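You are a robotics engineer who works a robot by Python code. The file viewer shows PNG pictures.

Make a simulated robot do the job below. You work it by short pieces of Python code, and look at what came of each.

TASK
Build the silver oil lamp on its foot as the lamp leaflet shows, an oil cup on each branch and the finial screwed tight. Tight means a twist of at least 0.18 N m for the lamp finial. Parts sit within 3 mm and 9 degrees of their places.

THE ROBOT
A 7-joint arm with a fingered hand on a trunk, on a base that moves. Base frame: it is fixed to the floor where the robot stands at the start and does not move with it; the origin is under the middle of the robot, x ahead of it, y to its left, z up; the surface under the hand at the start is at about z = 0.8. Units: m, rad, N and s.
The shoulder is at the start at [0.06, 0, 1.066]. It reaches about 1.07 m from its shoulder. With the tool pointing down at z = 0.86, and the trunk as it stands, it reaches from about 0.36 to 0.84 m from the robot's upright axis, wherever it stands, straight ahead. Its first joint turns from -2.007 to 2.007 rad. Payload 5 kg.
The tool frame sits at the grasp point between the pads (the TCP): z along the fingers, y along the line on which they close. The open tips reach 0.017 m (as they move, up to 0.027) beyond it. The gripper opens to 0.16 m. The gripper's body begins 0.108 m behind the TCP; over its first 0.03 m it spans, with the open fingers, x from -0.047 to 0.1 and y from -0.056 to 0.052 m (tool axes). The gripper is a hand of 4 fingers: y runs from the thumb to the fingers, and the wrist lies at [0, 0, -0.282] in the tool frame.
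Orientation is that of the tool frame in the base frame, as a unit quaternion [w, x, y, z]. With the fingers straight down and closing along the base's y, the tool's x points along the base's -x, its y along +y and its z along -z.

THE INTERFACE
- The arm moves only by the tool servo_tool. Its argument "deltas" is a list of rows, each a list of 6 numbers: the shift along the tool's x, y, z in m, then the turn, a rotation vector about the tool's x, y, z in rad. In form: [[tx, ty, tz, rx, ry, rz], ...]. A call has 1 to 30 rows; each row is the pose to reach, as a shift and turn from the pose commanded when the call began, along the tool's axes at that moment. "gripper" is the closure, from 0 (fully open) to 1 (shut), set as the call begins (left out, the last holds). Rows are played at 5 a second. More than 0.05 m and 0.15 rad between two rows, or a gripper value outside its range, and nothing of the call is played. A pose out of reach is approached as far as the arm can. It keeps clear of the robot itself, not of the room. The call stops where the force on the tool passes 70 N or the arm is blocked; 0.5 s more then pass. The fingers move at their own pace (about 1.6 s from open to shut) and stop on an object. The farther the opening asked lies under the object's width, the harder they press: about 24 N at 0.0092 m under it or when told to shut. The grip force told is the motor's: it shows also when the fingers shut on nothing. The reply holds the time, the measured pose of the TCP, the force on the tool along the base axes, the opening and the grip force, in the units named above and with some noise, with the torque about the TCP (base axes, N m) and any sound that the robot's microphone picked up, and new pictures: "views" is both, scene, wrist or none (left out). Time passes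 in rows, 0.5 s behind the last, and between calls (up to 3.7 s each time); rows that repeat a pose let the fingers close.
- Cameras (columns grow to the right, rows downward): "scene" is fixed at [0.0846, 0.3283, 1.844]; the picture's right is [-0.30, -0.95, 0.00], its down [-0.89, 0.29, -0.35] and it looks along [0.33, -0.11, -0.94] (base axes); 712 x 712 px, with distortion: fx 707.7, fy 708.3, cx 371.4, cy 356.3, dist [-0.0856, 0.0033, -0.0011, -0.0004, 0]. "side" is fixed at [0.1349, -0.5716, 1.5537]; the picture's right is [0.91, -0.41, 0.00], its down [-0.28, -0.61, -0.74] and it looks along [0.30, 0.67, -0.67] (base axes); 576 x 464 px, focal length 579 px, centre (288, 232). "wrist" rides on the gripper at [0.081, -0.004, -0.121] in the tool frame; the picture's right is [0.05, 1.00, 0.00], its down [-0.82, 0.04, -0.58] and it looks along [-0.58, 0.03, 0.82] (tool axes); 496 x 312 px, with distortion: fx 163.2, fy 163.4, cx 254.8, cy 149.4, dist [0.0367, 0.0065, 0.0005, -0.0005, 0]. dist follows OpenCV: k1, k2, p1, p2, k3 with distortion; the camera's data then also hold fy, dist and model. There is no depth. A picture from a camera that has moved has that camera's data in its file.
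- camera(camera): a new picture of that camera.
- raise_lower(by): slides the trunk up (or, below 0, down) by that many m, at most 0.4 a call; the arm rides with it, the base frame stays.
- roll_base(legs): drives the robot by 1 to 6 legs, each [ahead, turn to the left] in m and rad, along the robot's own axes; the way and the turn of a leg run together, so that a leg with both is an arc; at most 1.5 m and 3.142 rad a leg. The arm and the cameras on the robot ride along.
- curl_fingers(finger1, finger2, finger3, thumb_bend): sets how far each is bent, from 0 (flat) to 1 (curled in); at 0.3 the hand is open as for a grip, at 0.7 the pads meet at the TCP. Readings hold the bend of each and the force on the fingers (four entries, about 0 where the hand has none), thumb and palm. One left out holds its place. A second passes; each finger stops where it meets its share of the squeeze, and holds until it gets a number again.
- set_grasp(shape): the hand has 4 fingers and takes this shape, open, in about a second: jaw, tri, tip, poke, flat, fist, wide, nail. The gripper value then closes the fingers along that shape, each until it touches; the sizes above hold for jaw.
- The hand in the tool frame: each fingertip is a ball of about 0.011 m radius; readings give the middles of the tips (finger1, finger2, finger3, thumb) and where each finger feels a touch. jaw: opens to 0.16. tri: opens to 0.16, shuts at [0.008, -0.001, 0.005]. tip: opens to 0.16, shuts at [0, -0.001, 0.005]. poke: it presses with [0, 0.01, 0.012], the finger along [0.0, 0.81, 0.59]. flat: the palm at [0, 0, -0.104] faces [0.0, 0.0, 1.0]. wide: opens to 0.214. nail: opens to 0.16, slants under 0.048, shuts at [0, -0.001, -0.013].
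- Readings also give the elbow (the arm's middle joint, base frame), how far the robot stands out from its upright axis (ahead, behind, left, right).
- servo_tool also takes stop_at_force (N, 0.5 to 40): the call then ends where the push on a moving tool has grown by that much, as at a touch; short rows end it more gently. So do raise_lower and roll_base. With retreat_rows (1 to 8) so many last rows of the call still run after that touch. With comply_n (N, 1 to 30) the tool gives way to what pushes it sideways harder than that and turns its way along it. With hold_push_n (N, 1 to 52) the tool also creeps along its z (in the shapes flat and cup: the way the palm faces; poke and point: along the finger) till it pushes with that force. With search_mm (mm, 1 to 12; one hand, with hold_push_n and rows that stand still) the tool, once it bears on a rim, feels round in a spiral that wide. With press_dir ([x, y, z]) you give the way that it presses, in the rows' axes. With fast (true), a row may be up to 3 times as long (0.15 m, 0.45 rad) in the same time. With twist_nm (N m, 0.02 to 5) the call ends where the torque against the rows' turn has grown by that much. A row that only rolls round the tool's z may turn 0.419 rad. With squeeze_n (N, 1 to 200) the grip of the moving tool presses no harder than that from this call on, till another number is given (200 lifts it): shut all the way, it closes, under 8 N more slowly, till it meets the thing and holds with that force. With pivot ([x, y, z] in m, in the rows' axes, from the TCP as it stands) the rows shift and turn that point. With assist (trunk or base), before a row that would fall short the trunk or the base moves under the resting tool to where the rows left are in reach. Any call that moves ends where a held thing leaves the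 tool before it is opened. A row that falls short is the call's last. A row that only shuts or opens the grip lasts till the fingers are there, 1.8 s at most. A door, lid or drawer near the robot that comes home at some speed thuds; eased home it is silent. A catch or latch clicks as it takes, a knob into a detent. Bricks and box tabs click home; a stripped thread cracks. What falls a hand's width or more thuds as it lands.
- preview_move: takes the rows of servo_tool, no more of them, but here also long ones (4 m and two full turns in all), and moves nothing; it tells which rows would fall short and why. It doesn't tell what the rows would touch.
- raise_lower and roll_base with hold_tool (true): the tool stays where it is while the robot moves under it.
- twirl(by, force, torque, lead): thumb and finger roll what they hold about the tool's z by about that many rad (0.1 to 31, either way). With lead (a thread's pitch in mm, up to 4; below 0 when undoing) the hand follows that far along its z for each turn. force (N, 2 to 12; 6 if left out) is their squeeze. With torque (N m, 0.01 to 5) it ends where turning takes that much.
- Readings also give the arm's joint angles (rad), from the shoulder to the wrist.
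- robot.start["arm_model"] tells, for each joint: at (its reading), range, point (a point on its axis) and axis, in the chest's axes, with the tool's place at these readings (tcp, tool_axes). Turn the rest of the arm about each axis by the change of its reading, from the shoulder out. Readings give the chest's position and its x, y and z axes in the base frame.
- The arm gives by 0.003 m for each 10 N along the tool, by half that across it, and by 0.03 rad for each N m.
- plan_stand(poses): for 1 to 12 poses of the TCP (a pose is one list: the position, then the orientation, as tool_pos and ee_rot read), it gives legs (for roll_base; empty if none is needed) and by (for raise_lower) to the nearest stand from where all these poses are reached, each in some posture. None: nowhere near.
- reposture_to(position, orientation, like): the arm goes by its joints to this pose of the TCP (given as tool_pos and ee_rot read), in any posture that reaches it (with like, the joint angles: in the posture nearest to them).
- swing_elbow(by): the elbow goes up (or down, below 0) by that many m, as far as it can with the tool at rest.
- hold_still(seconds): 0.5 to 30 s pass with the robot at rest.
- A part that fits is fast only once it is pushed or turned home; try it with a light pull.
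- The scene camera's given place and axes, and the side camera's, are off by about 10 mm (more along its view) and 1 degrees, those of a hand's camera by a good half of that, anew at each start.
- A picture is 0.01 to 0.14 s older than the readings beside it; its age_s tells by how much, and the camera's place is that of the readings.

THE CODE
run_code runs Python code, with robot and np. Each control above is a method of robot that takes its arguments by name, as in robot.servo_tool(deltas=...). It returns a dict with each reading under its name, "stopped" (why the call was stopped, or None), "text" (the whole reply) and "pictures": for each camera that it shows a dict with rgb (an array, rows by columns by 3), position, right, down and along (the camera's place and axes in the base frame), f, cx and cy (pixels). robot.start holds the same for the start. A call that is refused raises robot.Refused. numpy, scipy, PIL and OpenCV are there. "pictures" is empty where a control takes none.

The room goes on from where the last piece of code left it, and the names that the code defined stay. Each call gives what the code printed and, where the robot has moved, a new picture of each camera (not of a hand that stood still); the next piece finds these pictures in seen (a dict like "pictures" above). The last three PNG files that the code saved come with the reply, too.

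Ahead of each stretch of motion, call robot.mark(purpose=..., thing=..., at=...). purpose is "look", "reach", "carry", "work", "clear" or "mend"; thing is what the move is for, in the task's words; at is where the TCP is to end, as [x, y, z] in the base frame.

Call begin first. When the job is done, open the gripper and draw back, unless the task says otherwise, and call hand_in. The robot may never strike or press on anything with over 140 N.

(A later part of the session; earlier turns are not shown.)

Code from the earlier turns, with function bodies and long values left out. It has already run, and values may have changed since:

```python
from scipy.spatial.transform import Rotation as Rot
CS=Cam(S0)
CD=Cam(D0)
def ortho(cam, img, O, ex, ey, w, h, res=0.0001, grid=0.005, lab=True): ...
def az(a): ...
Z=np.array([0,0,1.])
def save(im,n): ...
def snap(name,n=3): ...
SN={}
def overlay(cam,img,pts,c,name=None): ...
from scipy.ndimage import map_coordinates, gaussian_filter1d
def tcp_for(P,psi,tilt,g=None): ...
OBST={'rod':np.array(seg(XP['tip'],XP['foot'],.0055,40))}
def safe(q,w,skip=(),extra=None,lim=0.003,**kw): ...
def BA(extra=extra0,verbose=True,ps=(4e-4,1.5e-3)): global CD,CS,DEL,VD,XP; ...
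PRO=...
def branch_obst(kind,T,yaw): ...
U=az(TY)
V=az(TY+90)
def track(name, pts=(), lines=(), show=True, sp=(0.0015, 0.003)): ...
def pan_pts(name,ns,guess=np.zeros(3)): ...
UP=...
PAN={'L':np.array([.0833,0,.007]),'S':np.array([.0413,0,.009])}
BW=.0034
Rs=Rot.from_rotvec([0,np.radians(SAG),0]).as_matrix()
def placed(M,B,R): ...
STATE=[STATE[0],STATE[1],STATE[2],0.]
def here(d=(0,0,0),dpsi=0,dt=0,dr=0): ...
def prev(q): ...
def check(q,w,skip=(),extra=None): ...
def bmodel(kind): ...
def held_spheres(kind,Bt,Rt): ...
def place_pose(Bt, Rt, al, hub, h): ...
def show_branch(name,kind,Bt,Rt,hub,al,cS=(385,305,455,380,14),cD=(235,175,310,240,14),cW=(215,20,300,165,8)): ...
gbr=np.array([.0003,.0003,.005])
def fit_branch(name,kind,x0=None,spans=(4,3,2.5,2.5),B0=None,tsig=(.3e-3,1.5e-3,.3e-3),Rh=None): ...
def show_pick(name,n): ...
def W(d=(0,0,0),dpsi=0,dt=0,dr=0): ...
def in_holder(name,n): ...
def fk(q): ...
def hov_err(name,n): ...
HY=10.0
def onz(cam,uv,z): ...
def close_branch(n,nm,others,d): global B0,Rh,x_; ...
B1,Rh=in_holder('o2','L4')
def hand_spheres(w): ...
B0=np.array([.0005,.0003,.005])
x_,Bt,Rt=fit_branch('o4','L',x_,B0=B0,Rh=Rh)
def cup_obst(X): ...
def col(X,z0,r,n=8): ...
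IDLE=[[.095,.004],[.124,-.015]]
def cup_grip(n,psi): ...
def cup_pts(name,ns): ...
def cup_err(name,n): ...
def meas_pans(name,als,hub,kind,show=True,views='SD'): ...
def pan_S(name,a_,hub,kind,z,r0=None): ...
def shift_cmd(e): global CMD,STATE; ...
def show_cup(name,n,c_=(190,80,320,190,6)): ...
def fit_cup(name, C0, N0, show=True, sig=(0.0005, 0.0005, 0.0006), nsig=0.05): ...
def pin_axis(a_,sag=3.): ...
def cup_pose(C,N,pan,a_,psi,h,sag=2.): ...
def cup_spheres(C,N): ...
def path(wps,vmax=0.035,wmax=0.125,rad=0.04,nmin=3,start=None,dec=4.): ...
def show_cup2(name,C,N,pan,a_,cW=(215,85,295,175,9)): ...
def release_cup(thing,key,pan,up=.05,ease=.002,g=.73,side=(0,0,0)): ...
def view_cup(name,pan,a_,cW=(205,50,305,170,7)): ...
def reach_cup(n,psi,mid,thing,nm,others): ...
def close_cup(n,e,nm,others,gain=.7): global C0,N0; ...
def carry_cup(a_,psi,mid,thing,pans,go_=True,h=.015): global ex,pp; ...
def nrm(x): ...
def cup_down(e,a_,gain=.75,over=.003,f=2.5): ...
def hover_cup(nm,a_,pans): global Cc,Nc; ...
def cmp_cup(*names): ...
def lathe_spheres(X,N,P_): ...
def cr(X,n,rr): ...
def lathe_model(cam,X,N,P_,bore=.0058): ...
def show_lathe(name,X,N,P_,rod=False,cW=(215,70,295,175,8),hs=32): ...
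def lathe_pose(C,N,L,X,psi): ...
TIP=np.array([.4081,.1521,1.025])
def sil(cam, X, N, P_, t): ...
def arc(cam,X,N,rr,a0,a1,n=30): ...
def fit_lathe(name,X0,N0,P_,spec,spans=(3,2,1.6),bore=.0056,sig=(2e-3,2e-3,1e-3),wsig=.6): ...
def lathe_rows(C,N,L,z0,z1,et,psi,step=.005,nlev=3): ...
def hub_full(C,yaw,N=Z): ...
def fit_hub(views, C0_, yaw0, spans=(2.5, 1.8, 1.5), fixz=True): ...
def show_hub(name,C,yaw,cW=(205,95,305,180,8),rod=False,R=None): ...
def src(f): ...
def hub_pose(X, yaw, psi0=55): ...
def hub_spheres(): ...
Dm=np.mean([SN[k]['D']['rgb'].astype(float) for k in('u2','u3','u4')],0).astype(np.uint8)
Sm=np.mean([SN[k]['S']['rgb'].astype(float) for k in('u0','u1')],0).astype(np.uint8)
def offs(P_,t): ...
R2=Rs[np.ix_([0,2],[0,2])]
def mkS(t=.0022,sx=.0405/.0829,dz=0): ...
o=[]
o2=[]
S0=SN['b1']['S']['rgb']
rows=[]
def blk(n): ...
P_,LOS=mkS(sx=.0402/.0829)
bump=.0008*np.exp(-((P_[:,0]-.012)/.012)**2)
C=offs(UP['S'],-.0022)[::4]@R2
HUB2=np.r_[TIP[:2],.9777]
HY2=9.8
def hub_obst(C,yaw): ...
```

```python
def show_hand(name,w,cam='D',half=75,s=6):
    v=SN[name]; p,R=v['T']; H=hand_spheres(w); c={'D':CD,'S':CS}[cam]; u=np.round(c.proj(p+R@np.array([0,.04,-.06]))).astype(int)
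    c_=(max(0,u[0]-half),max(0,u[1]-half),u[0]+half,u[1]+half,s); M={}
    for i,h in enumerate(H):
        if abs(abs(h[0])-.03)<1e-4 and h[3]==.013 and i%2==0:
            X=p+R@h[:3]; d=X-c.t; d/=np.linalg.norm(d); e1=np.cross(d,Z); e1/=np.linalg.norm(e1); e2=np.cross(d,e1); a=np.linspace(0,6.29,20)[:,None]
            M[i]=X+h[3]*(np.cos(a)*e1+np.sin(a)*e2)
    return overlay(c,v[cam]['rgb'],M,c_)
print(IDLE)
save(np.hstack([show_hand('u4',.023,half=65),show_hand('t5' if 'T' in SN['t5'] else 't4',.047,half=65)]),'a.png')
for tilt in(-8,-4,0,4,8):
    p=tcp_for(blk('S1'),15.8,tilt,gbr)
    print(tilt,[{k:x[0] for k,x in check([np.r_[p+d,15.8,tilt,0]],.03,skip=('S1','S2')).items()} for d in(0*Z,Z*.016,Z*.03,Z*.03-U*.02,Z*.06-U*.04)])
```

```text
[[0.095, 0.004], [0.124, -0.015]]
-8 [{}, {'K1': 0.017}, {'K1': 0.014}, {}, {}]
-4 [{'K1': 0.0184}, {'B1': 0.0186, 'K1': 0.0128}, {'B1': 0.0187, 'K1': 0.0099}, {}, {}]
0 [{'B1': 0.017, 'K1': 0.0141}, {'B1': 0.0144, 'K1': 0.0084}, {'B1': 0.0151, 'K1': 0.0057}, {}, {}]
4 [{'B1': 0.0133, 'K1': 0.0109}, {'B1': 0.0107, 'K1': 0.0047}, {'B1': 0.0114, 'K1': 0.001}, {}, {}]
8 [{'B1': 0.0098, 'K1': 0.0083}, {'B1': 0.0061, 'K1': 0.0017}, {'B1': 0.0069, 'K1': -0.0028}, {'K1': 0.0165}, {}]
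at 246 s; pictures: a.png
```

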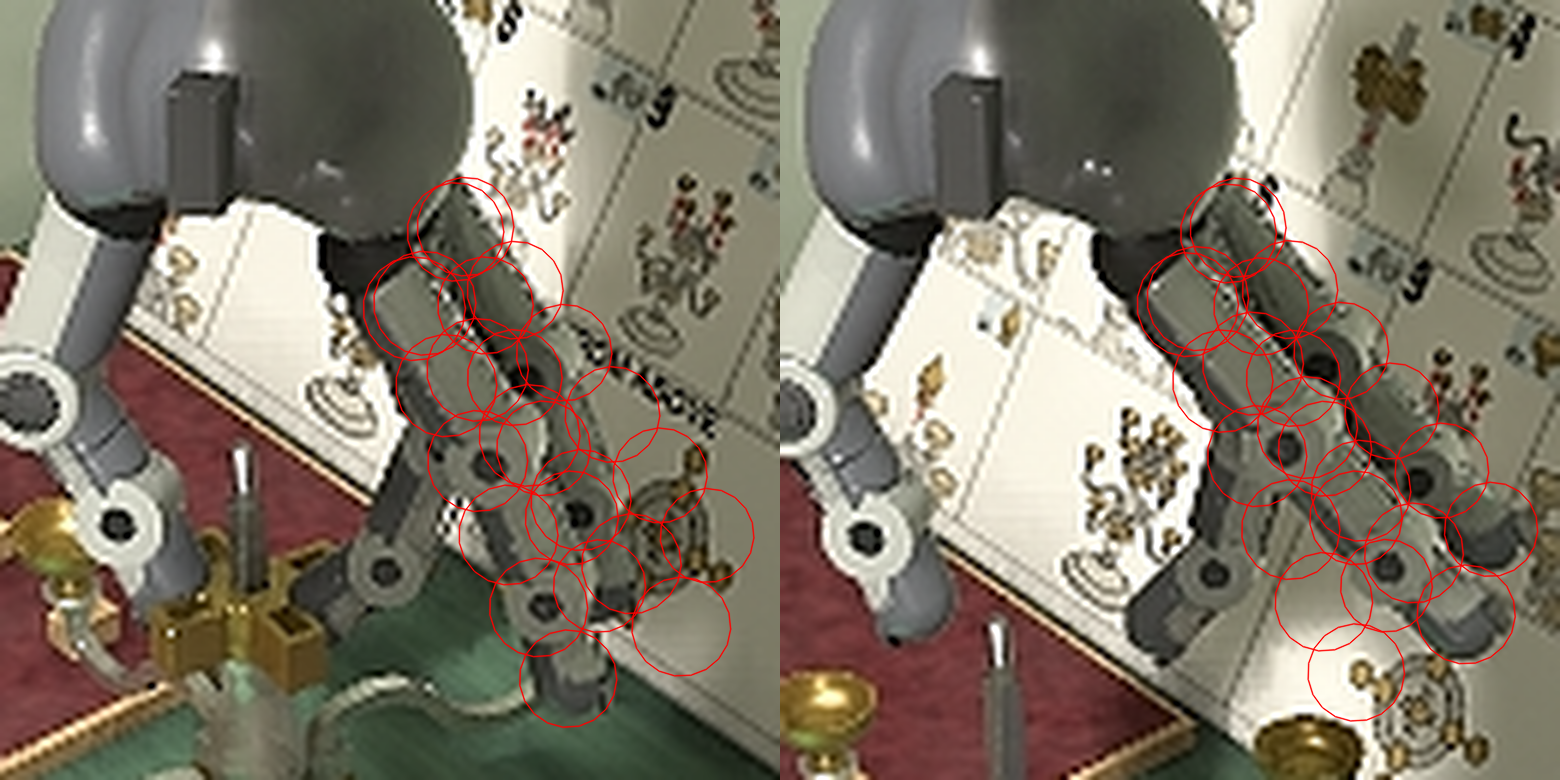

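```python
p0=STATE[0].copy(); up=(p0+Z*.062,52,11,0)
ph=tcp_for(blk('S1'),15.8,0,gbr)-U*.018+Z*.028
s=here(Z*.0005)
qa=np.vstack([[s],[s],path([up,(np.array([.30,.31,1.05]),20,2,0),(ph-U*.025+Z*.07,15.8,0,0),(ph,15.8,0,0)],vmax=.04,rad=.05)])
print(len(qa),prev(qa),check(qa,.031))
k=int(np.argmax(qa[:,2]>p0[2]+.05)); print(k,qa[k])
```

```text
16 every row is in reach {'rod': (-0.0047, [0.0, 0.026, 0.005], [0.396, 0.173, 1.039]), 'vase': (0.01, [0.0, 0.026, 0.005], [0.41, 0.154, 0.979]), 'hub2': (0.0004, [0.0, 0.026, 0.005], [0.41, 0.154, 0.979])}
4 [ 0.3962  0.1729  1.0386 48.216   9.9464  0.0067]
at 246 s; pictures: scene, wrist, side
```

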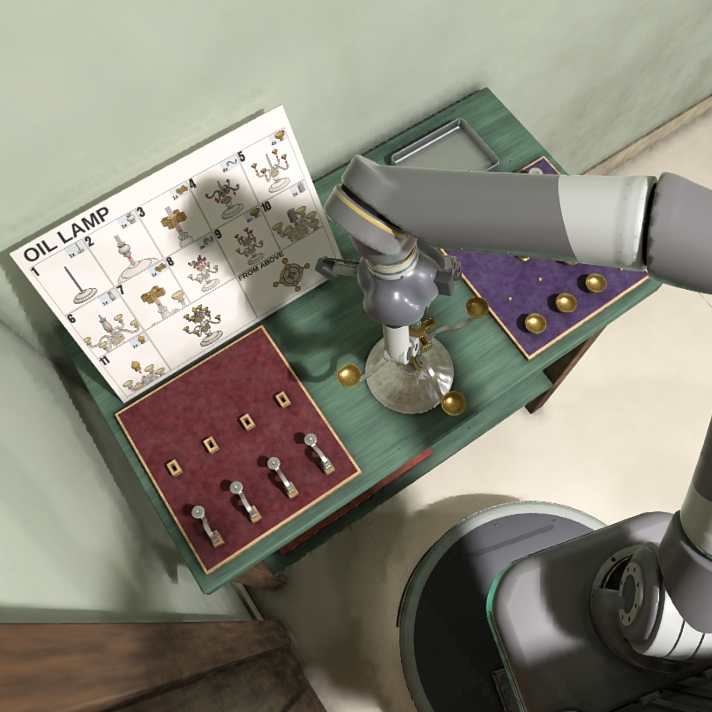

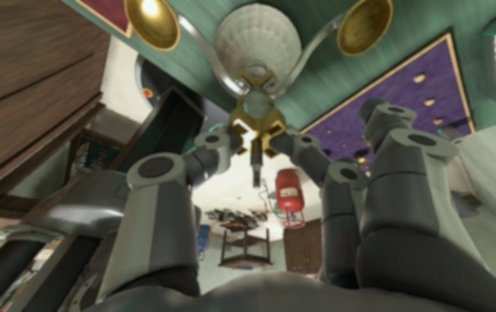

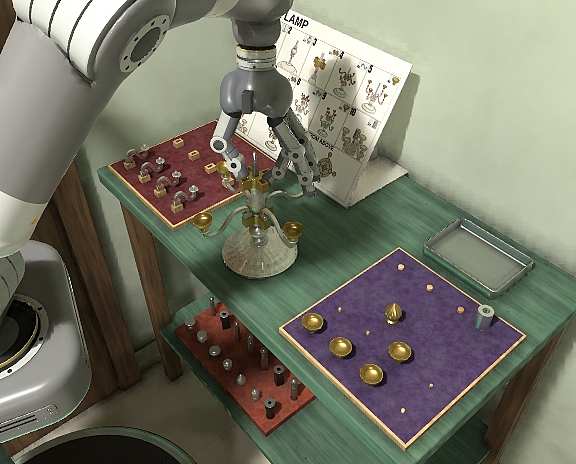

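```python
p0=STATE[0].copy(); up=(p0+Z*.068,52,11,0)
robot.mark(purpose='clear',thing='second hub',at=list(map(float,up[0])))
s=here(Z*.0005+np.array([.0005,0,0]))
r=safe(np.vstack([[s],[s],path([up],vmax=.03,dec=1.5)]),.038,gripper=.76,lim=0)
robot.mark(purpose='reach',thing='first short branch',at=list(map(float,tcp_for(blk('S1'),15.8,0,gbr))))
q=path([(np.array([.30,.31,1.065]),20,2,0),(ph-U*.025+Z*.07,15.8,0,0),(ph,15.8,0,0)],vmax=.04,rad=.05)
r=safe(q,.034,gripper=.81)
snap('v0'); track('v0',pan_pts('v0',['S1','S2','S3'])); show_pick('v0','S1')
Hf3,Yf3=fit_hub([(CS,SN['v0']['S']['rgb'],1.),(CD,SN['v0']['D']['rgb'],1.)],HUB2,HY2,fixz=False)
```

```text
7 rows; every row is in reach {'rod': (0.0128, [0.0, 0.03, 0.005], [0.41, 0.154, 1.019]), 'vase': (0.0131, [0.0, 0.03, 0.005], [0.41, 0.154, 0.979]), 'hub2': (0.0026, [0.0, 0.03, 0.005], [0.41, 0.154, 0.979])}
t 248.6 pos [0.4067 0.1531 1.0478] err mm [-2.9653 -0.5408  1.3158] rot [-0.0025  0.0008  0.0018] F [0.9, 0.3, -1.0] M [-0.01, -0.01, 0.01] w 0.0387 gf 0.0 stop None
   tips [0.0001, 0.0302, 0.0057] [0.0, -0.0321, 0.0043] ff [0.0, 0.1, 0.0, 0.0, 0.1, 0.1] q [0.559, 0.496, 1.264, 1.731, -1.065, 1.782, 0.927]
    ["joints allow a turn about the tool's z of: [2.269, -4.014]"]
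   cam-derived err mm [-3.568   0.6164  2.4104] rot [-0.002   0.0033  0.0027]
14 rows; every row is in reach {'rod': (0.0048, [0.0, 0.028, 0.005], [0.393, 0.177, 1.049])}
t 251.8 pos [0.2814 0.3171 0.8666] err mm [-2.945   0.1093 -0.4711] rot [-0.0003  0.002  -0.001 ] F [0.7, -0.2, -0.5] M [0.02, 0.01, 0.0] w 0.0303 gf 0.1 stop None
   tips [0.0007, 0.0253, 0.0059] [0.0004, -0.0277, 0.0032] ff [0.0, 0.0, 0.0, 0.1, 0.1, 0.0] q [0.08, 0.539, 1.049, 2.122, -0.902, 0.983, 2.393]
    ["joints allow a turn about the tool's z of: [1.047, -5.585]"]
   cam-derived err mm [-3.0202  1.6115 -0.1415] rot [-0.      0.0017  0.0015]
S1 [-0.4  1.6] 0.23 0.12
S2 [-0.7  1.6] 0.3 0.3
S3 [-0.6  1.6] 0.17 0.24
v0 true-cam [ 0.6 -1.5  0.4 -2.2  0.7 -0.5] true-cmd [-2.5  0.1  0.3] [-2.2  2.4  0.9] [('D', 1), ('D', 2), ('D', 3)] res [-1.9  0.5  0.2 -0.1  1.2  0.3 -0.2  0.2  0.2 -0.4  0.3  0. ]
pinch - block (u,v,z) mm [-20.35   0.75  28.29] angles [15.9  0.2 -0.1]
hub [0.408  0.1525 0.9782] yaw 9.30 bias [-0.14 -0.06] cost 23.8
at 252 s; pictures: scene, wrist, side, a.png
```

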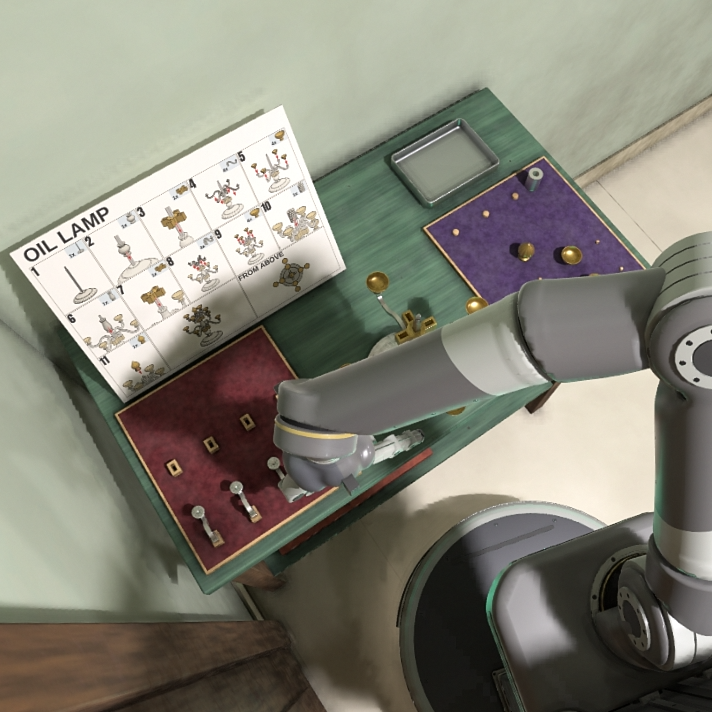

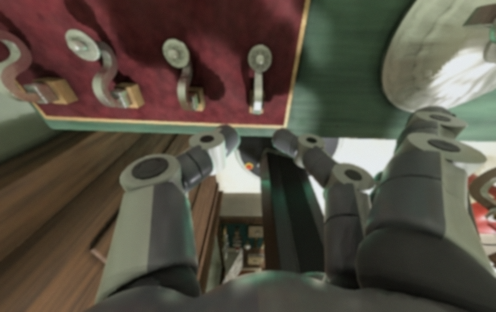

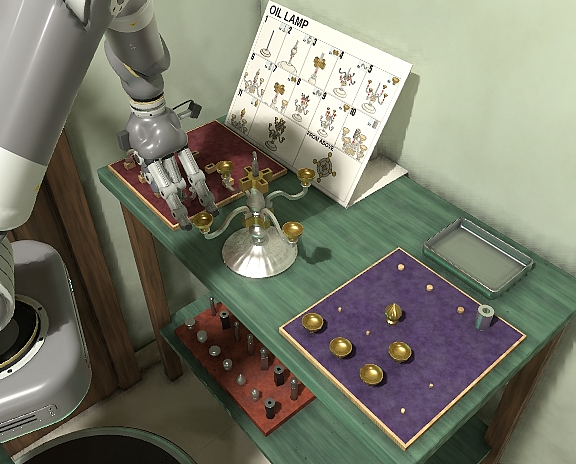

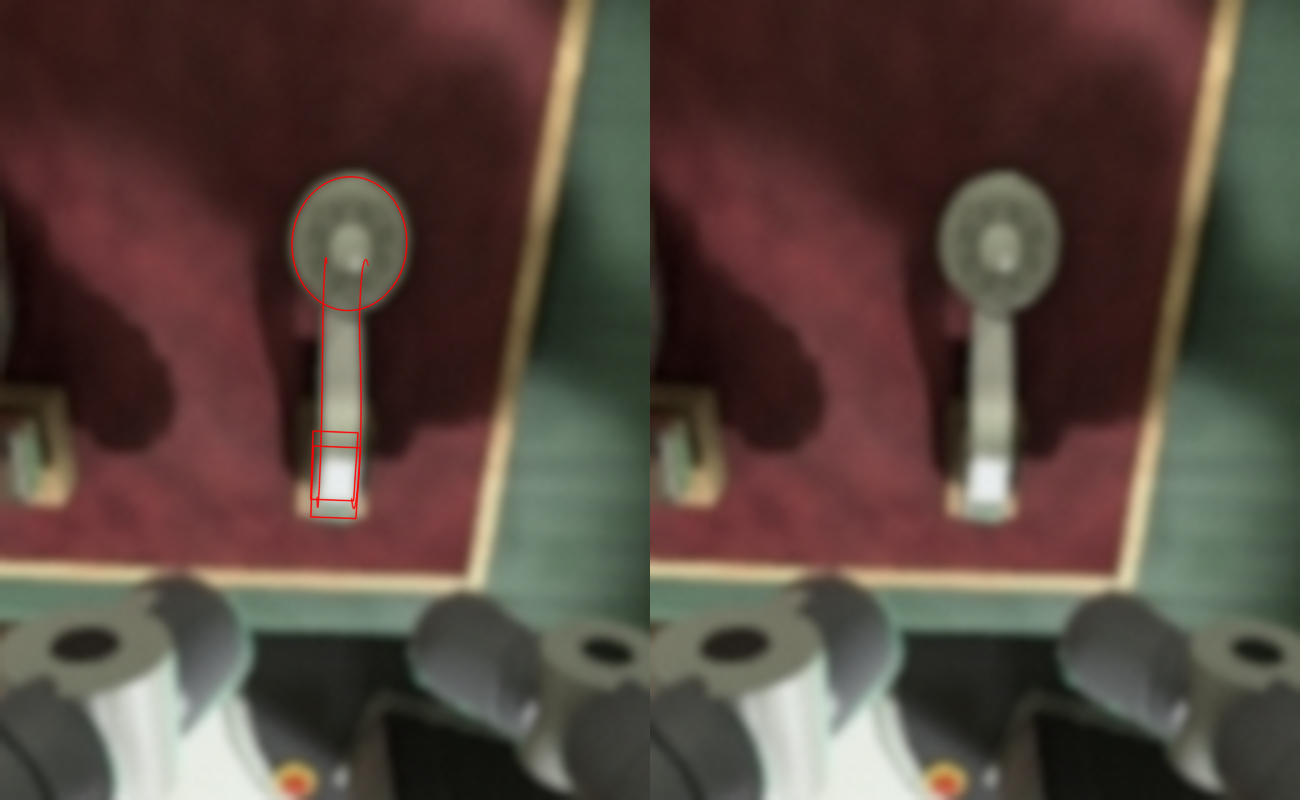

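```python
HUB2=np.array([.408,.1523,.978]); HY2=9.5; OBST['hub2']=hub_obst(HUB2,HY2)
e=hov_err('v0','S1'); plan=np.array([-.018,0,.028]); te=e-plan
d=U*(.018-.7*te[0])-V*te[1]*.6-Z*(e[2]-.0006)
r=safe(path([W(d)],vmax=.014),.03,lim=.001,skip=('S1',))
snap('v1a'); track('v1a',pan_pts('v1a',['S1','S2','S3'])); show_pick('v1a','S1')
```

```text
6 rows; every row is in reach {'S2': (0.0045, [0.0, -0.042, -0.017], [0.303, 0.322, 0.839]), 'K1': (0.0125, [0.03, 0.067, -0.08], [0.303, 0.322, 0.84]), 'B1': (0.0153, [0.03, 0.081, -0.064], [0.303, 0.322, 0.839])}
t 253.3 pos [0.303  0.3221 0.839 ] err mm [-0.3711  0.1931 -0.3851] rot [-0.0003  0.002  -0.001 ] F [0.3, 0.1, -0.7] M [0.01, 0.02, -0.02] w 0.0303 gf 0.1 stop None
   tips [0.0007, 0.0253, 0.0059] [0.0004, -0.0277, 0.0032] ff [0.0, 0.1, 0.1, 0.1, 0.1, 0.0] q [0.017, 0.614, 0.962, 2.079, -0.958, 0.953, 2.416]
    ["joints allow a turn about the tool's z of: [2.967, -5.585]"]
   cam-derived err mm [-1.291  -0.1391  0.0588] rot [-0.0001  0.0018  0.0004]
S1 [-0.1 -0.3] 0.13 0.18
S2 [-0.2 -0.3] 0.1 0.25
S3 [-0.3 -0.3] 0.25 0.44
v1a true-cam [ 0.3  0.2  0.4 -0.2  1.6  0.5] true-cmd [-1.   0.1  0.4] [-0.3  3.4  0.9] [('D', 1), ('D', 2), ('D', 3)] res [-0.2  0.2  0.2  0.6 -0.6 -0.5 -0.4  0.3  0.2  0. ]
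pinch - block (u,v,z) mm [ 0.73 -0.1   0.76] angles [15.9  0.2  0. ]
at 253 s; pictures: scene, wrist, side, a.png
```

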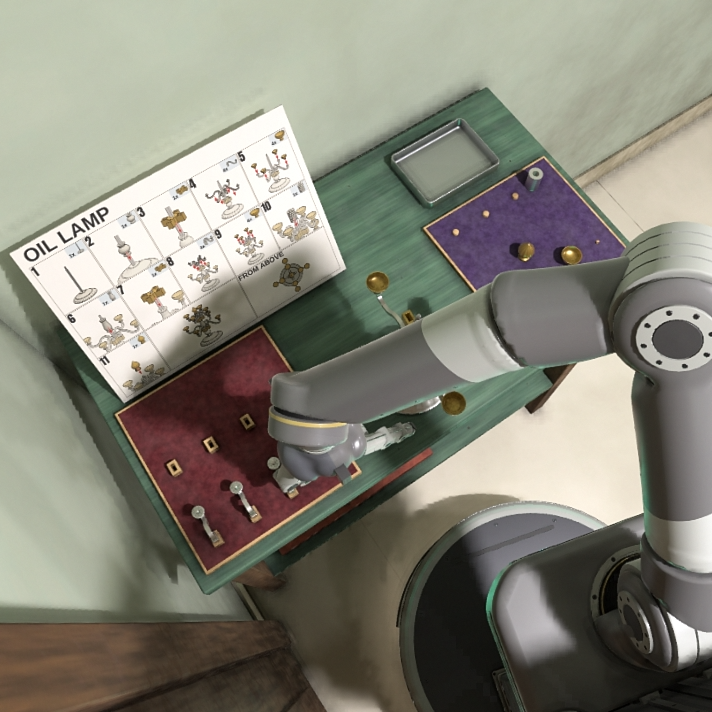

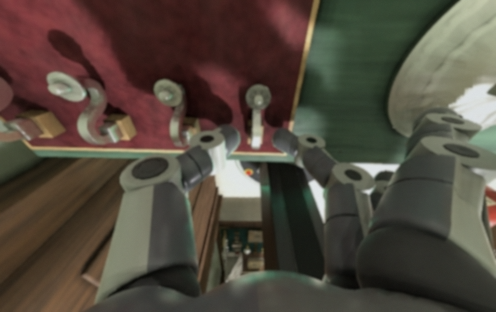

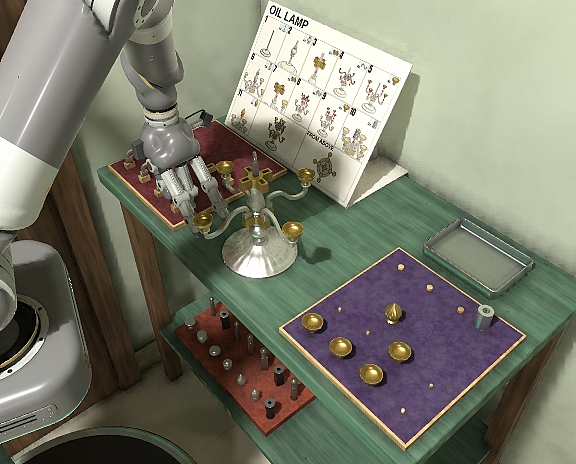

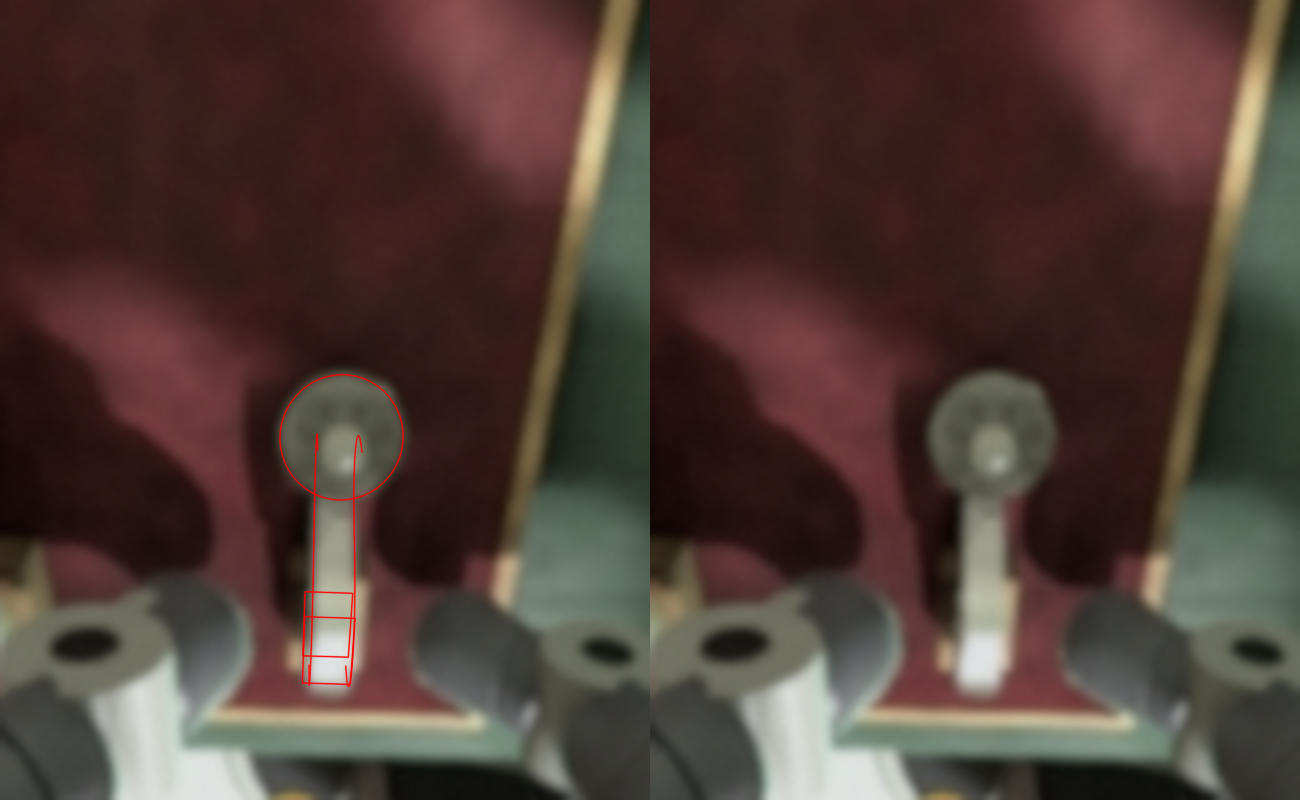

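```python
close_branch('S1','v1',['S2','S3'],-Z*.0002)
print(B0,x_)
show_pick('v1b','S1')
xa,_,_=fit_branch('v1a','S',None,B0=in_holder('v1a','S1')[0],Rh=in_holder('v1a','S1')[1])
```

```text
t 256.2 pos [0.303  0.321  0.8381] err mm [-0.3711 -0.9069 -1.0851] rot [-0.0023  0.0017 -0.001 ] F [0.1, -1.4, -0.2] M [-0.03, 0.0, -0.02] w 0.0052 gf 24.1 stop None
   tips [0.0004, 0.0107, 0.0064] [0.0002, -0.0139, 0.0026] ff [0.0, 21.7, 0.0, 0.0, 19.6, 0.0] q [0.016, 0.614, 0.958, 2.08, -0.962, 0.951, 2.419]
    ['mean force: [0.25, -1.63, 0.05]', 'touch: [-, [-0.0001, 0.004, 0.0062], -, [-0.0003, -0.0051, 0.0035]]', "joints allow a turn about the tool's z of: [2.967, -5.585]"]
   cam-derived err mm [-0.8028  0.4956 -1.0627] rot [ 0.0005  0.0018 -0.0003]
S2 [0.3 0.6] 0.1 0.36
S3 [0.3 0.7] 0.23 0.5
v1b true-cam [ 0.1 -0.2  0.5 -0.5 -0.6  0.3] true-cmd [-0.7  0.3 -0.5] [0.1 1.2 0.1] [('D', 1), ('D', 2), ('D', 3)] res [ 0.1  0.7  0.1  0.5 -0.2 -1.3]
B1 [-0.0008  0.0003  0.0046] [-0.0004  0.0002  0.0058]
v1b shift mm [ 0.08  0.2  -0.01] roll,pitch,yaw deg [ 1.55  1.28 -0.35] bias [0.26 0.48] cost 6.2
[-0.0006  0.0003  0.0052] [ 0.0001  0.0002 -0.      0.027   0.0223 -0.0061]
pinch - block (u,v,z) mm [ 1.05  0.01 -0.42] angles [15.8  0.1  0. ]
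v1a shift mm [ 0.04  0.04 -0.  ] roll,pitch,yaw deg [2.44 0.36 0.19] bias [0.72 0.4 ] cost 13.0
at 256 s; pictures: scene, wrist, side, a.png
```

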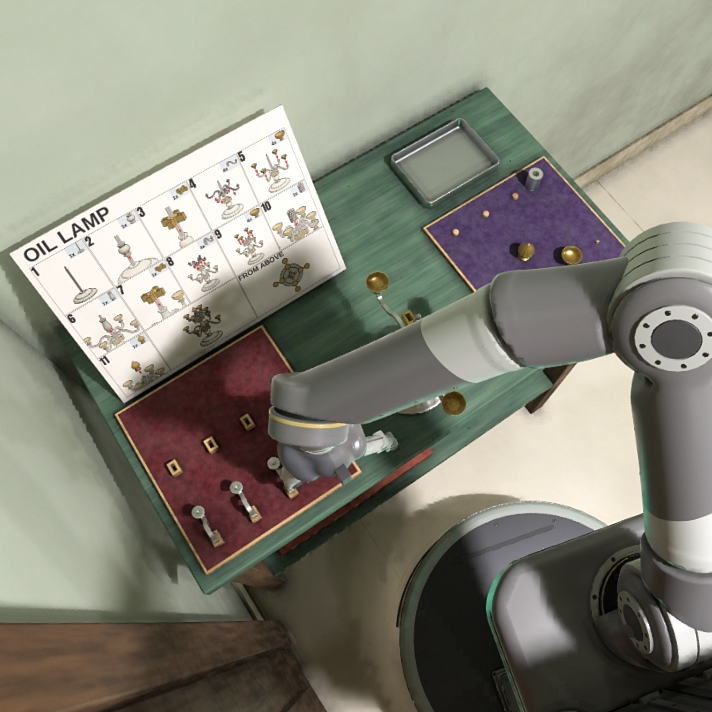

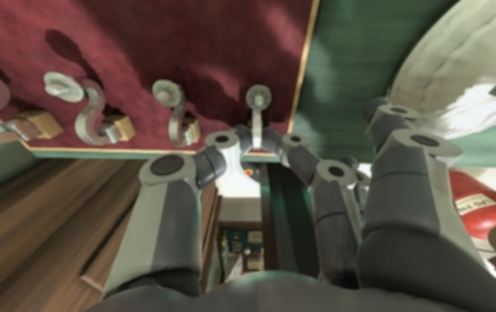

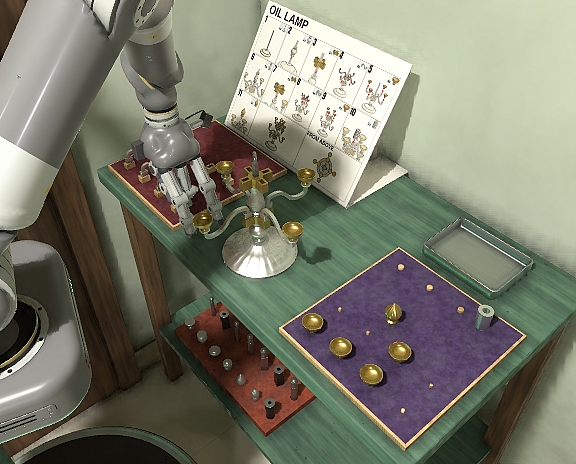

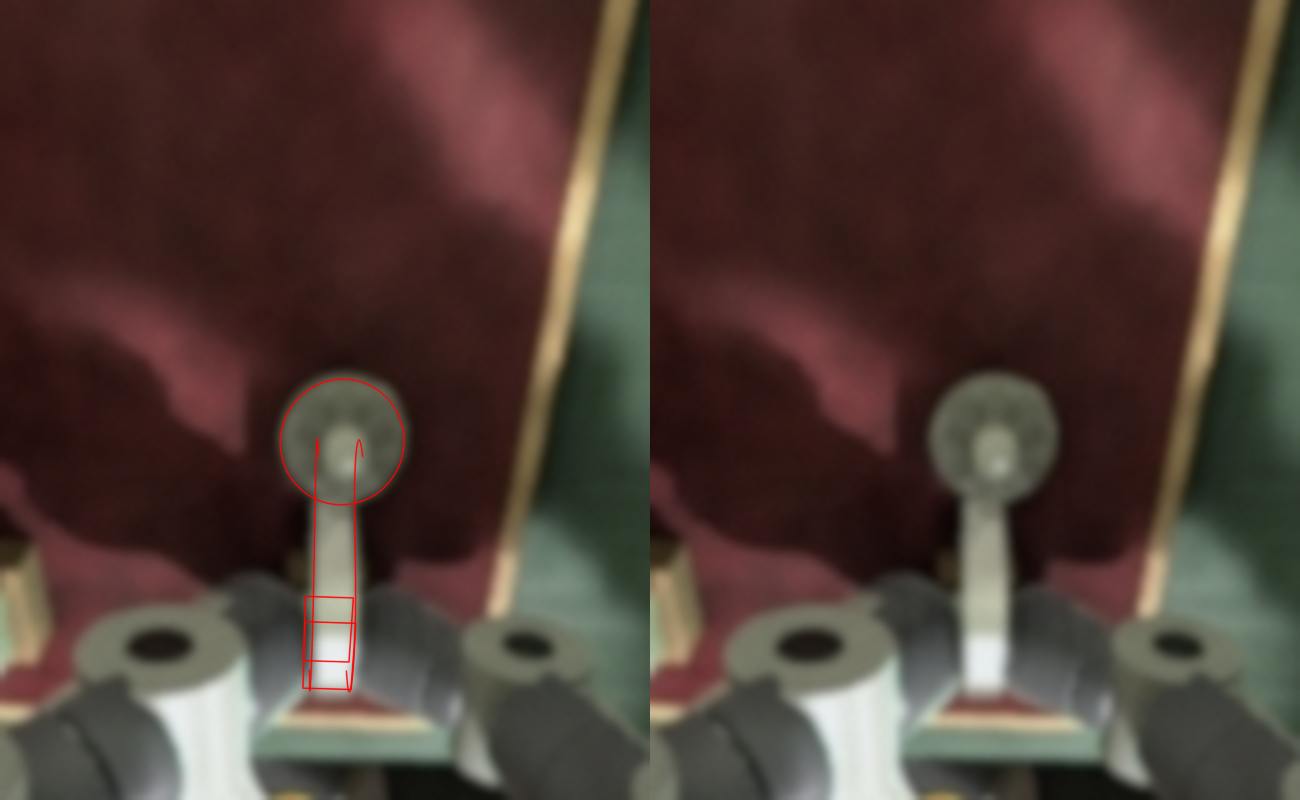

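```python
def guess_hand(xs): 
    xs=np.asarray(xs,float); return B0+Rh@xs[:3],Rh@Rot.from_rotvec(xs[3:]).as_matrix()
Bt,Rt=guess_hand([0,0,0,.065,.05,-.02]); al=HY2
pp=place_pose(Bt,Rt,al,HUB2,.008); pp=(pp[0]+az(al)*.0015,*pp[1:]); print(pp)
ex=held_spheres('S',Bt,Rt); p0=STATE[0].copy(); st=(p0+Z*.016-U*.001,*STATE[1:])
q=np.vstack([[here(Z*.005),here(Z*.011),here(Z*.016-U*.001)],path([(p0+Z*.06-U*.03,15.8,0,0),(p0+Z*.21-U*.02,15.8,0,0),(np.array([.45,.26,1.075]),12,0,2),(pp[0]+az(al)*.03+Z*.05,*pp[1:]),(pp[0]+Z*.015+az(al)*.004,*pp[1:]),pp],vmax=.038,rad=.05,start=st)])
print(len(q),prev(q),check(q,.009,extra=ex))
```

```text
(array([0.429 , 0.1565, 1.0107]), np.float64(10.380873991026595), np.float64(-5.473178867194636), np.float64(-3.7746137919436573))
20 every row is in reach {'S2': (0.0152, [0.0, -0.037, -0.025], [0.303, 0.322, 0.844]), 'B1': (0.0134, [0.03, 0.081, -0.064], [0.303, 0.322, 0.85]), 'K1': (0.0076, [0.03, 0.074, -0.072], [0.302, 0.322, 0.855]), 'rod': (0.0084, [-0.003, 0.0, 0.009], [0.429, 0.156, 1.011]), 'hub2': (0.0066, [-0.001, -0.001, 0.021], [0.429, 0.156, 1.011])}
at 256 s; pictures: scene, wrist, side
```

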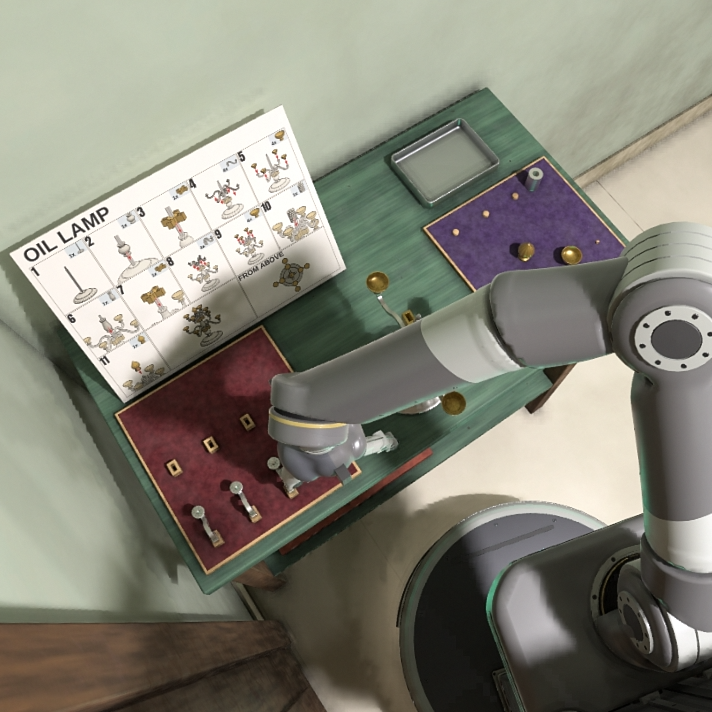

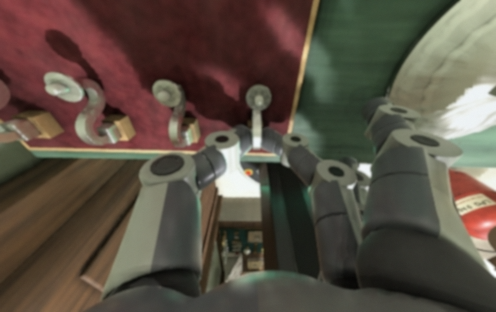

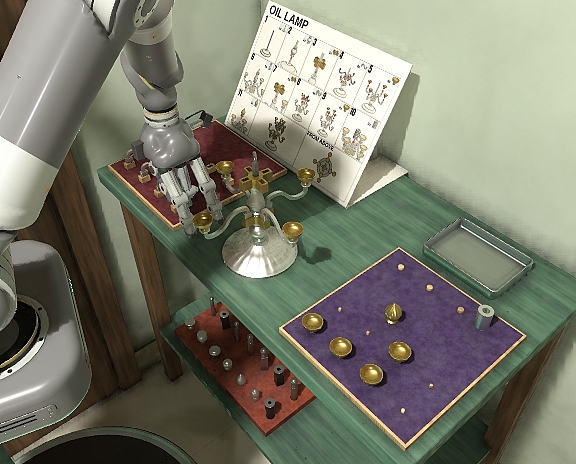

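```python
robot.mark(purpose='carry',thing='first short branch',at=list(map(float,pp[0]-Z*.02)))
q[-1,5]; r=safe(q,.009,extra=ex)
HY_low=HY; HY=HY2
snap('v2'); track('v2')
x2,Bt,Rt=fit_branch('v2','S',np.array([0,0,0,.065,.05,-.02]),B0=B0,Rh=Rh)
def boxes(hub,al):
    X=hub+az(al)*.028+Z*.015; u=np.round(CS.proj(X)).astype(int); w=np.round(CD.proj(X)).astype(int)
    return dict(cS=(u[0]-35,u[1]-37,u[0]+35,u[1]+38,14),cD=(w[0]-35,w[1]-32,w[0]+35,w[1]+33,14),cW=(215,60,300,175,8))
show_branch('v2','S',Bt,Rt,HUB2,al,**boxes(HUB2,al))
```

```text
20 rows; every row is in reach {'S2': (0.0152, [0.0, -0.037, -0.025], [0.303, 0.322, 0.844]), 'B1': (0.0134, [0.03, 0.081, -0.064], [0.303, 0.322, 0.85]), 'K1': (0.0076, [0.03, 0.074, -0.072], [0.302, 0.322, 0.855]), 'rod': (0.0084, [-0.003, 0.0, 0.009], [0.429, 0.156, 1.011]), 'hub2': (0.0066, [-0.001, -0.001, 0.021], [0.429, 0.156, 1.011])}
t 260.5 pos [0.4287 0.155  1.0108] err mm [-0.2856 -1.4638  0.1301] rot [-0.0014  0.0029  0.0001] F [0.1, 0.3, -0.5] M [0.02, -0.01, 0.03] w 0.0052 gf 23.6 stop None
   tips [0.0004, 0.0107, 0.0064] [0.0002, -0.0139, 0.0026] ff [0.0, 21.2, 0.0, 0.0, 21.2, 0.1] q [0.66, 0.311, 1.204, 1.934, -0.789, 1.255, 1.766]
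    ['touch: [-, [-0.0005, 0.0049, 0.005], -, [0.0001, -0.005, 0.0038]]', "joints allow a turn about the tool's z of: [1.396, -4.887]"]
   cam-derived err mm [-1.4383 -1.0196  0.4889] rot [0.0012 0.0037 0.0013]
v2 true-cam [ 0.3 -0.   0.1 -0.1 -0.1  0. ] true-cmd [-1.1 -1.   0.6] [1.  3.6 1.3] [('D', 2), ('D', 3)] res [-0.2  0.1  0.3 -0. ]
v2 shift mm [ 0.01 -0.36 -0.02] roll,pitch,yaw deg [2.63 2.92 0.3 ] bias [ 0.15 -0.1 ] cost 13.4
tenon - socket (out,left,up) mm [ 0.14 -1.58  8.64] rot deg [-1.1  0.3  1.4]
at 261 s; pictures: scene, wrist, side, a.png, b.png, c.png
```

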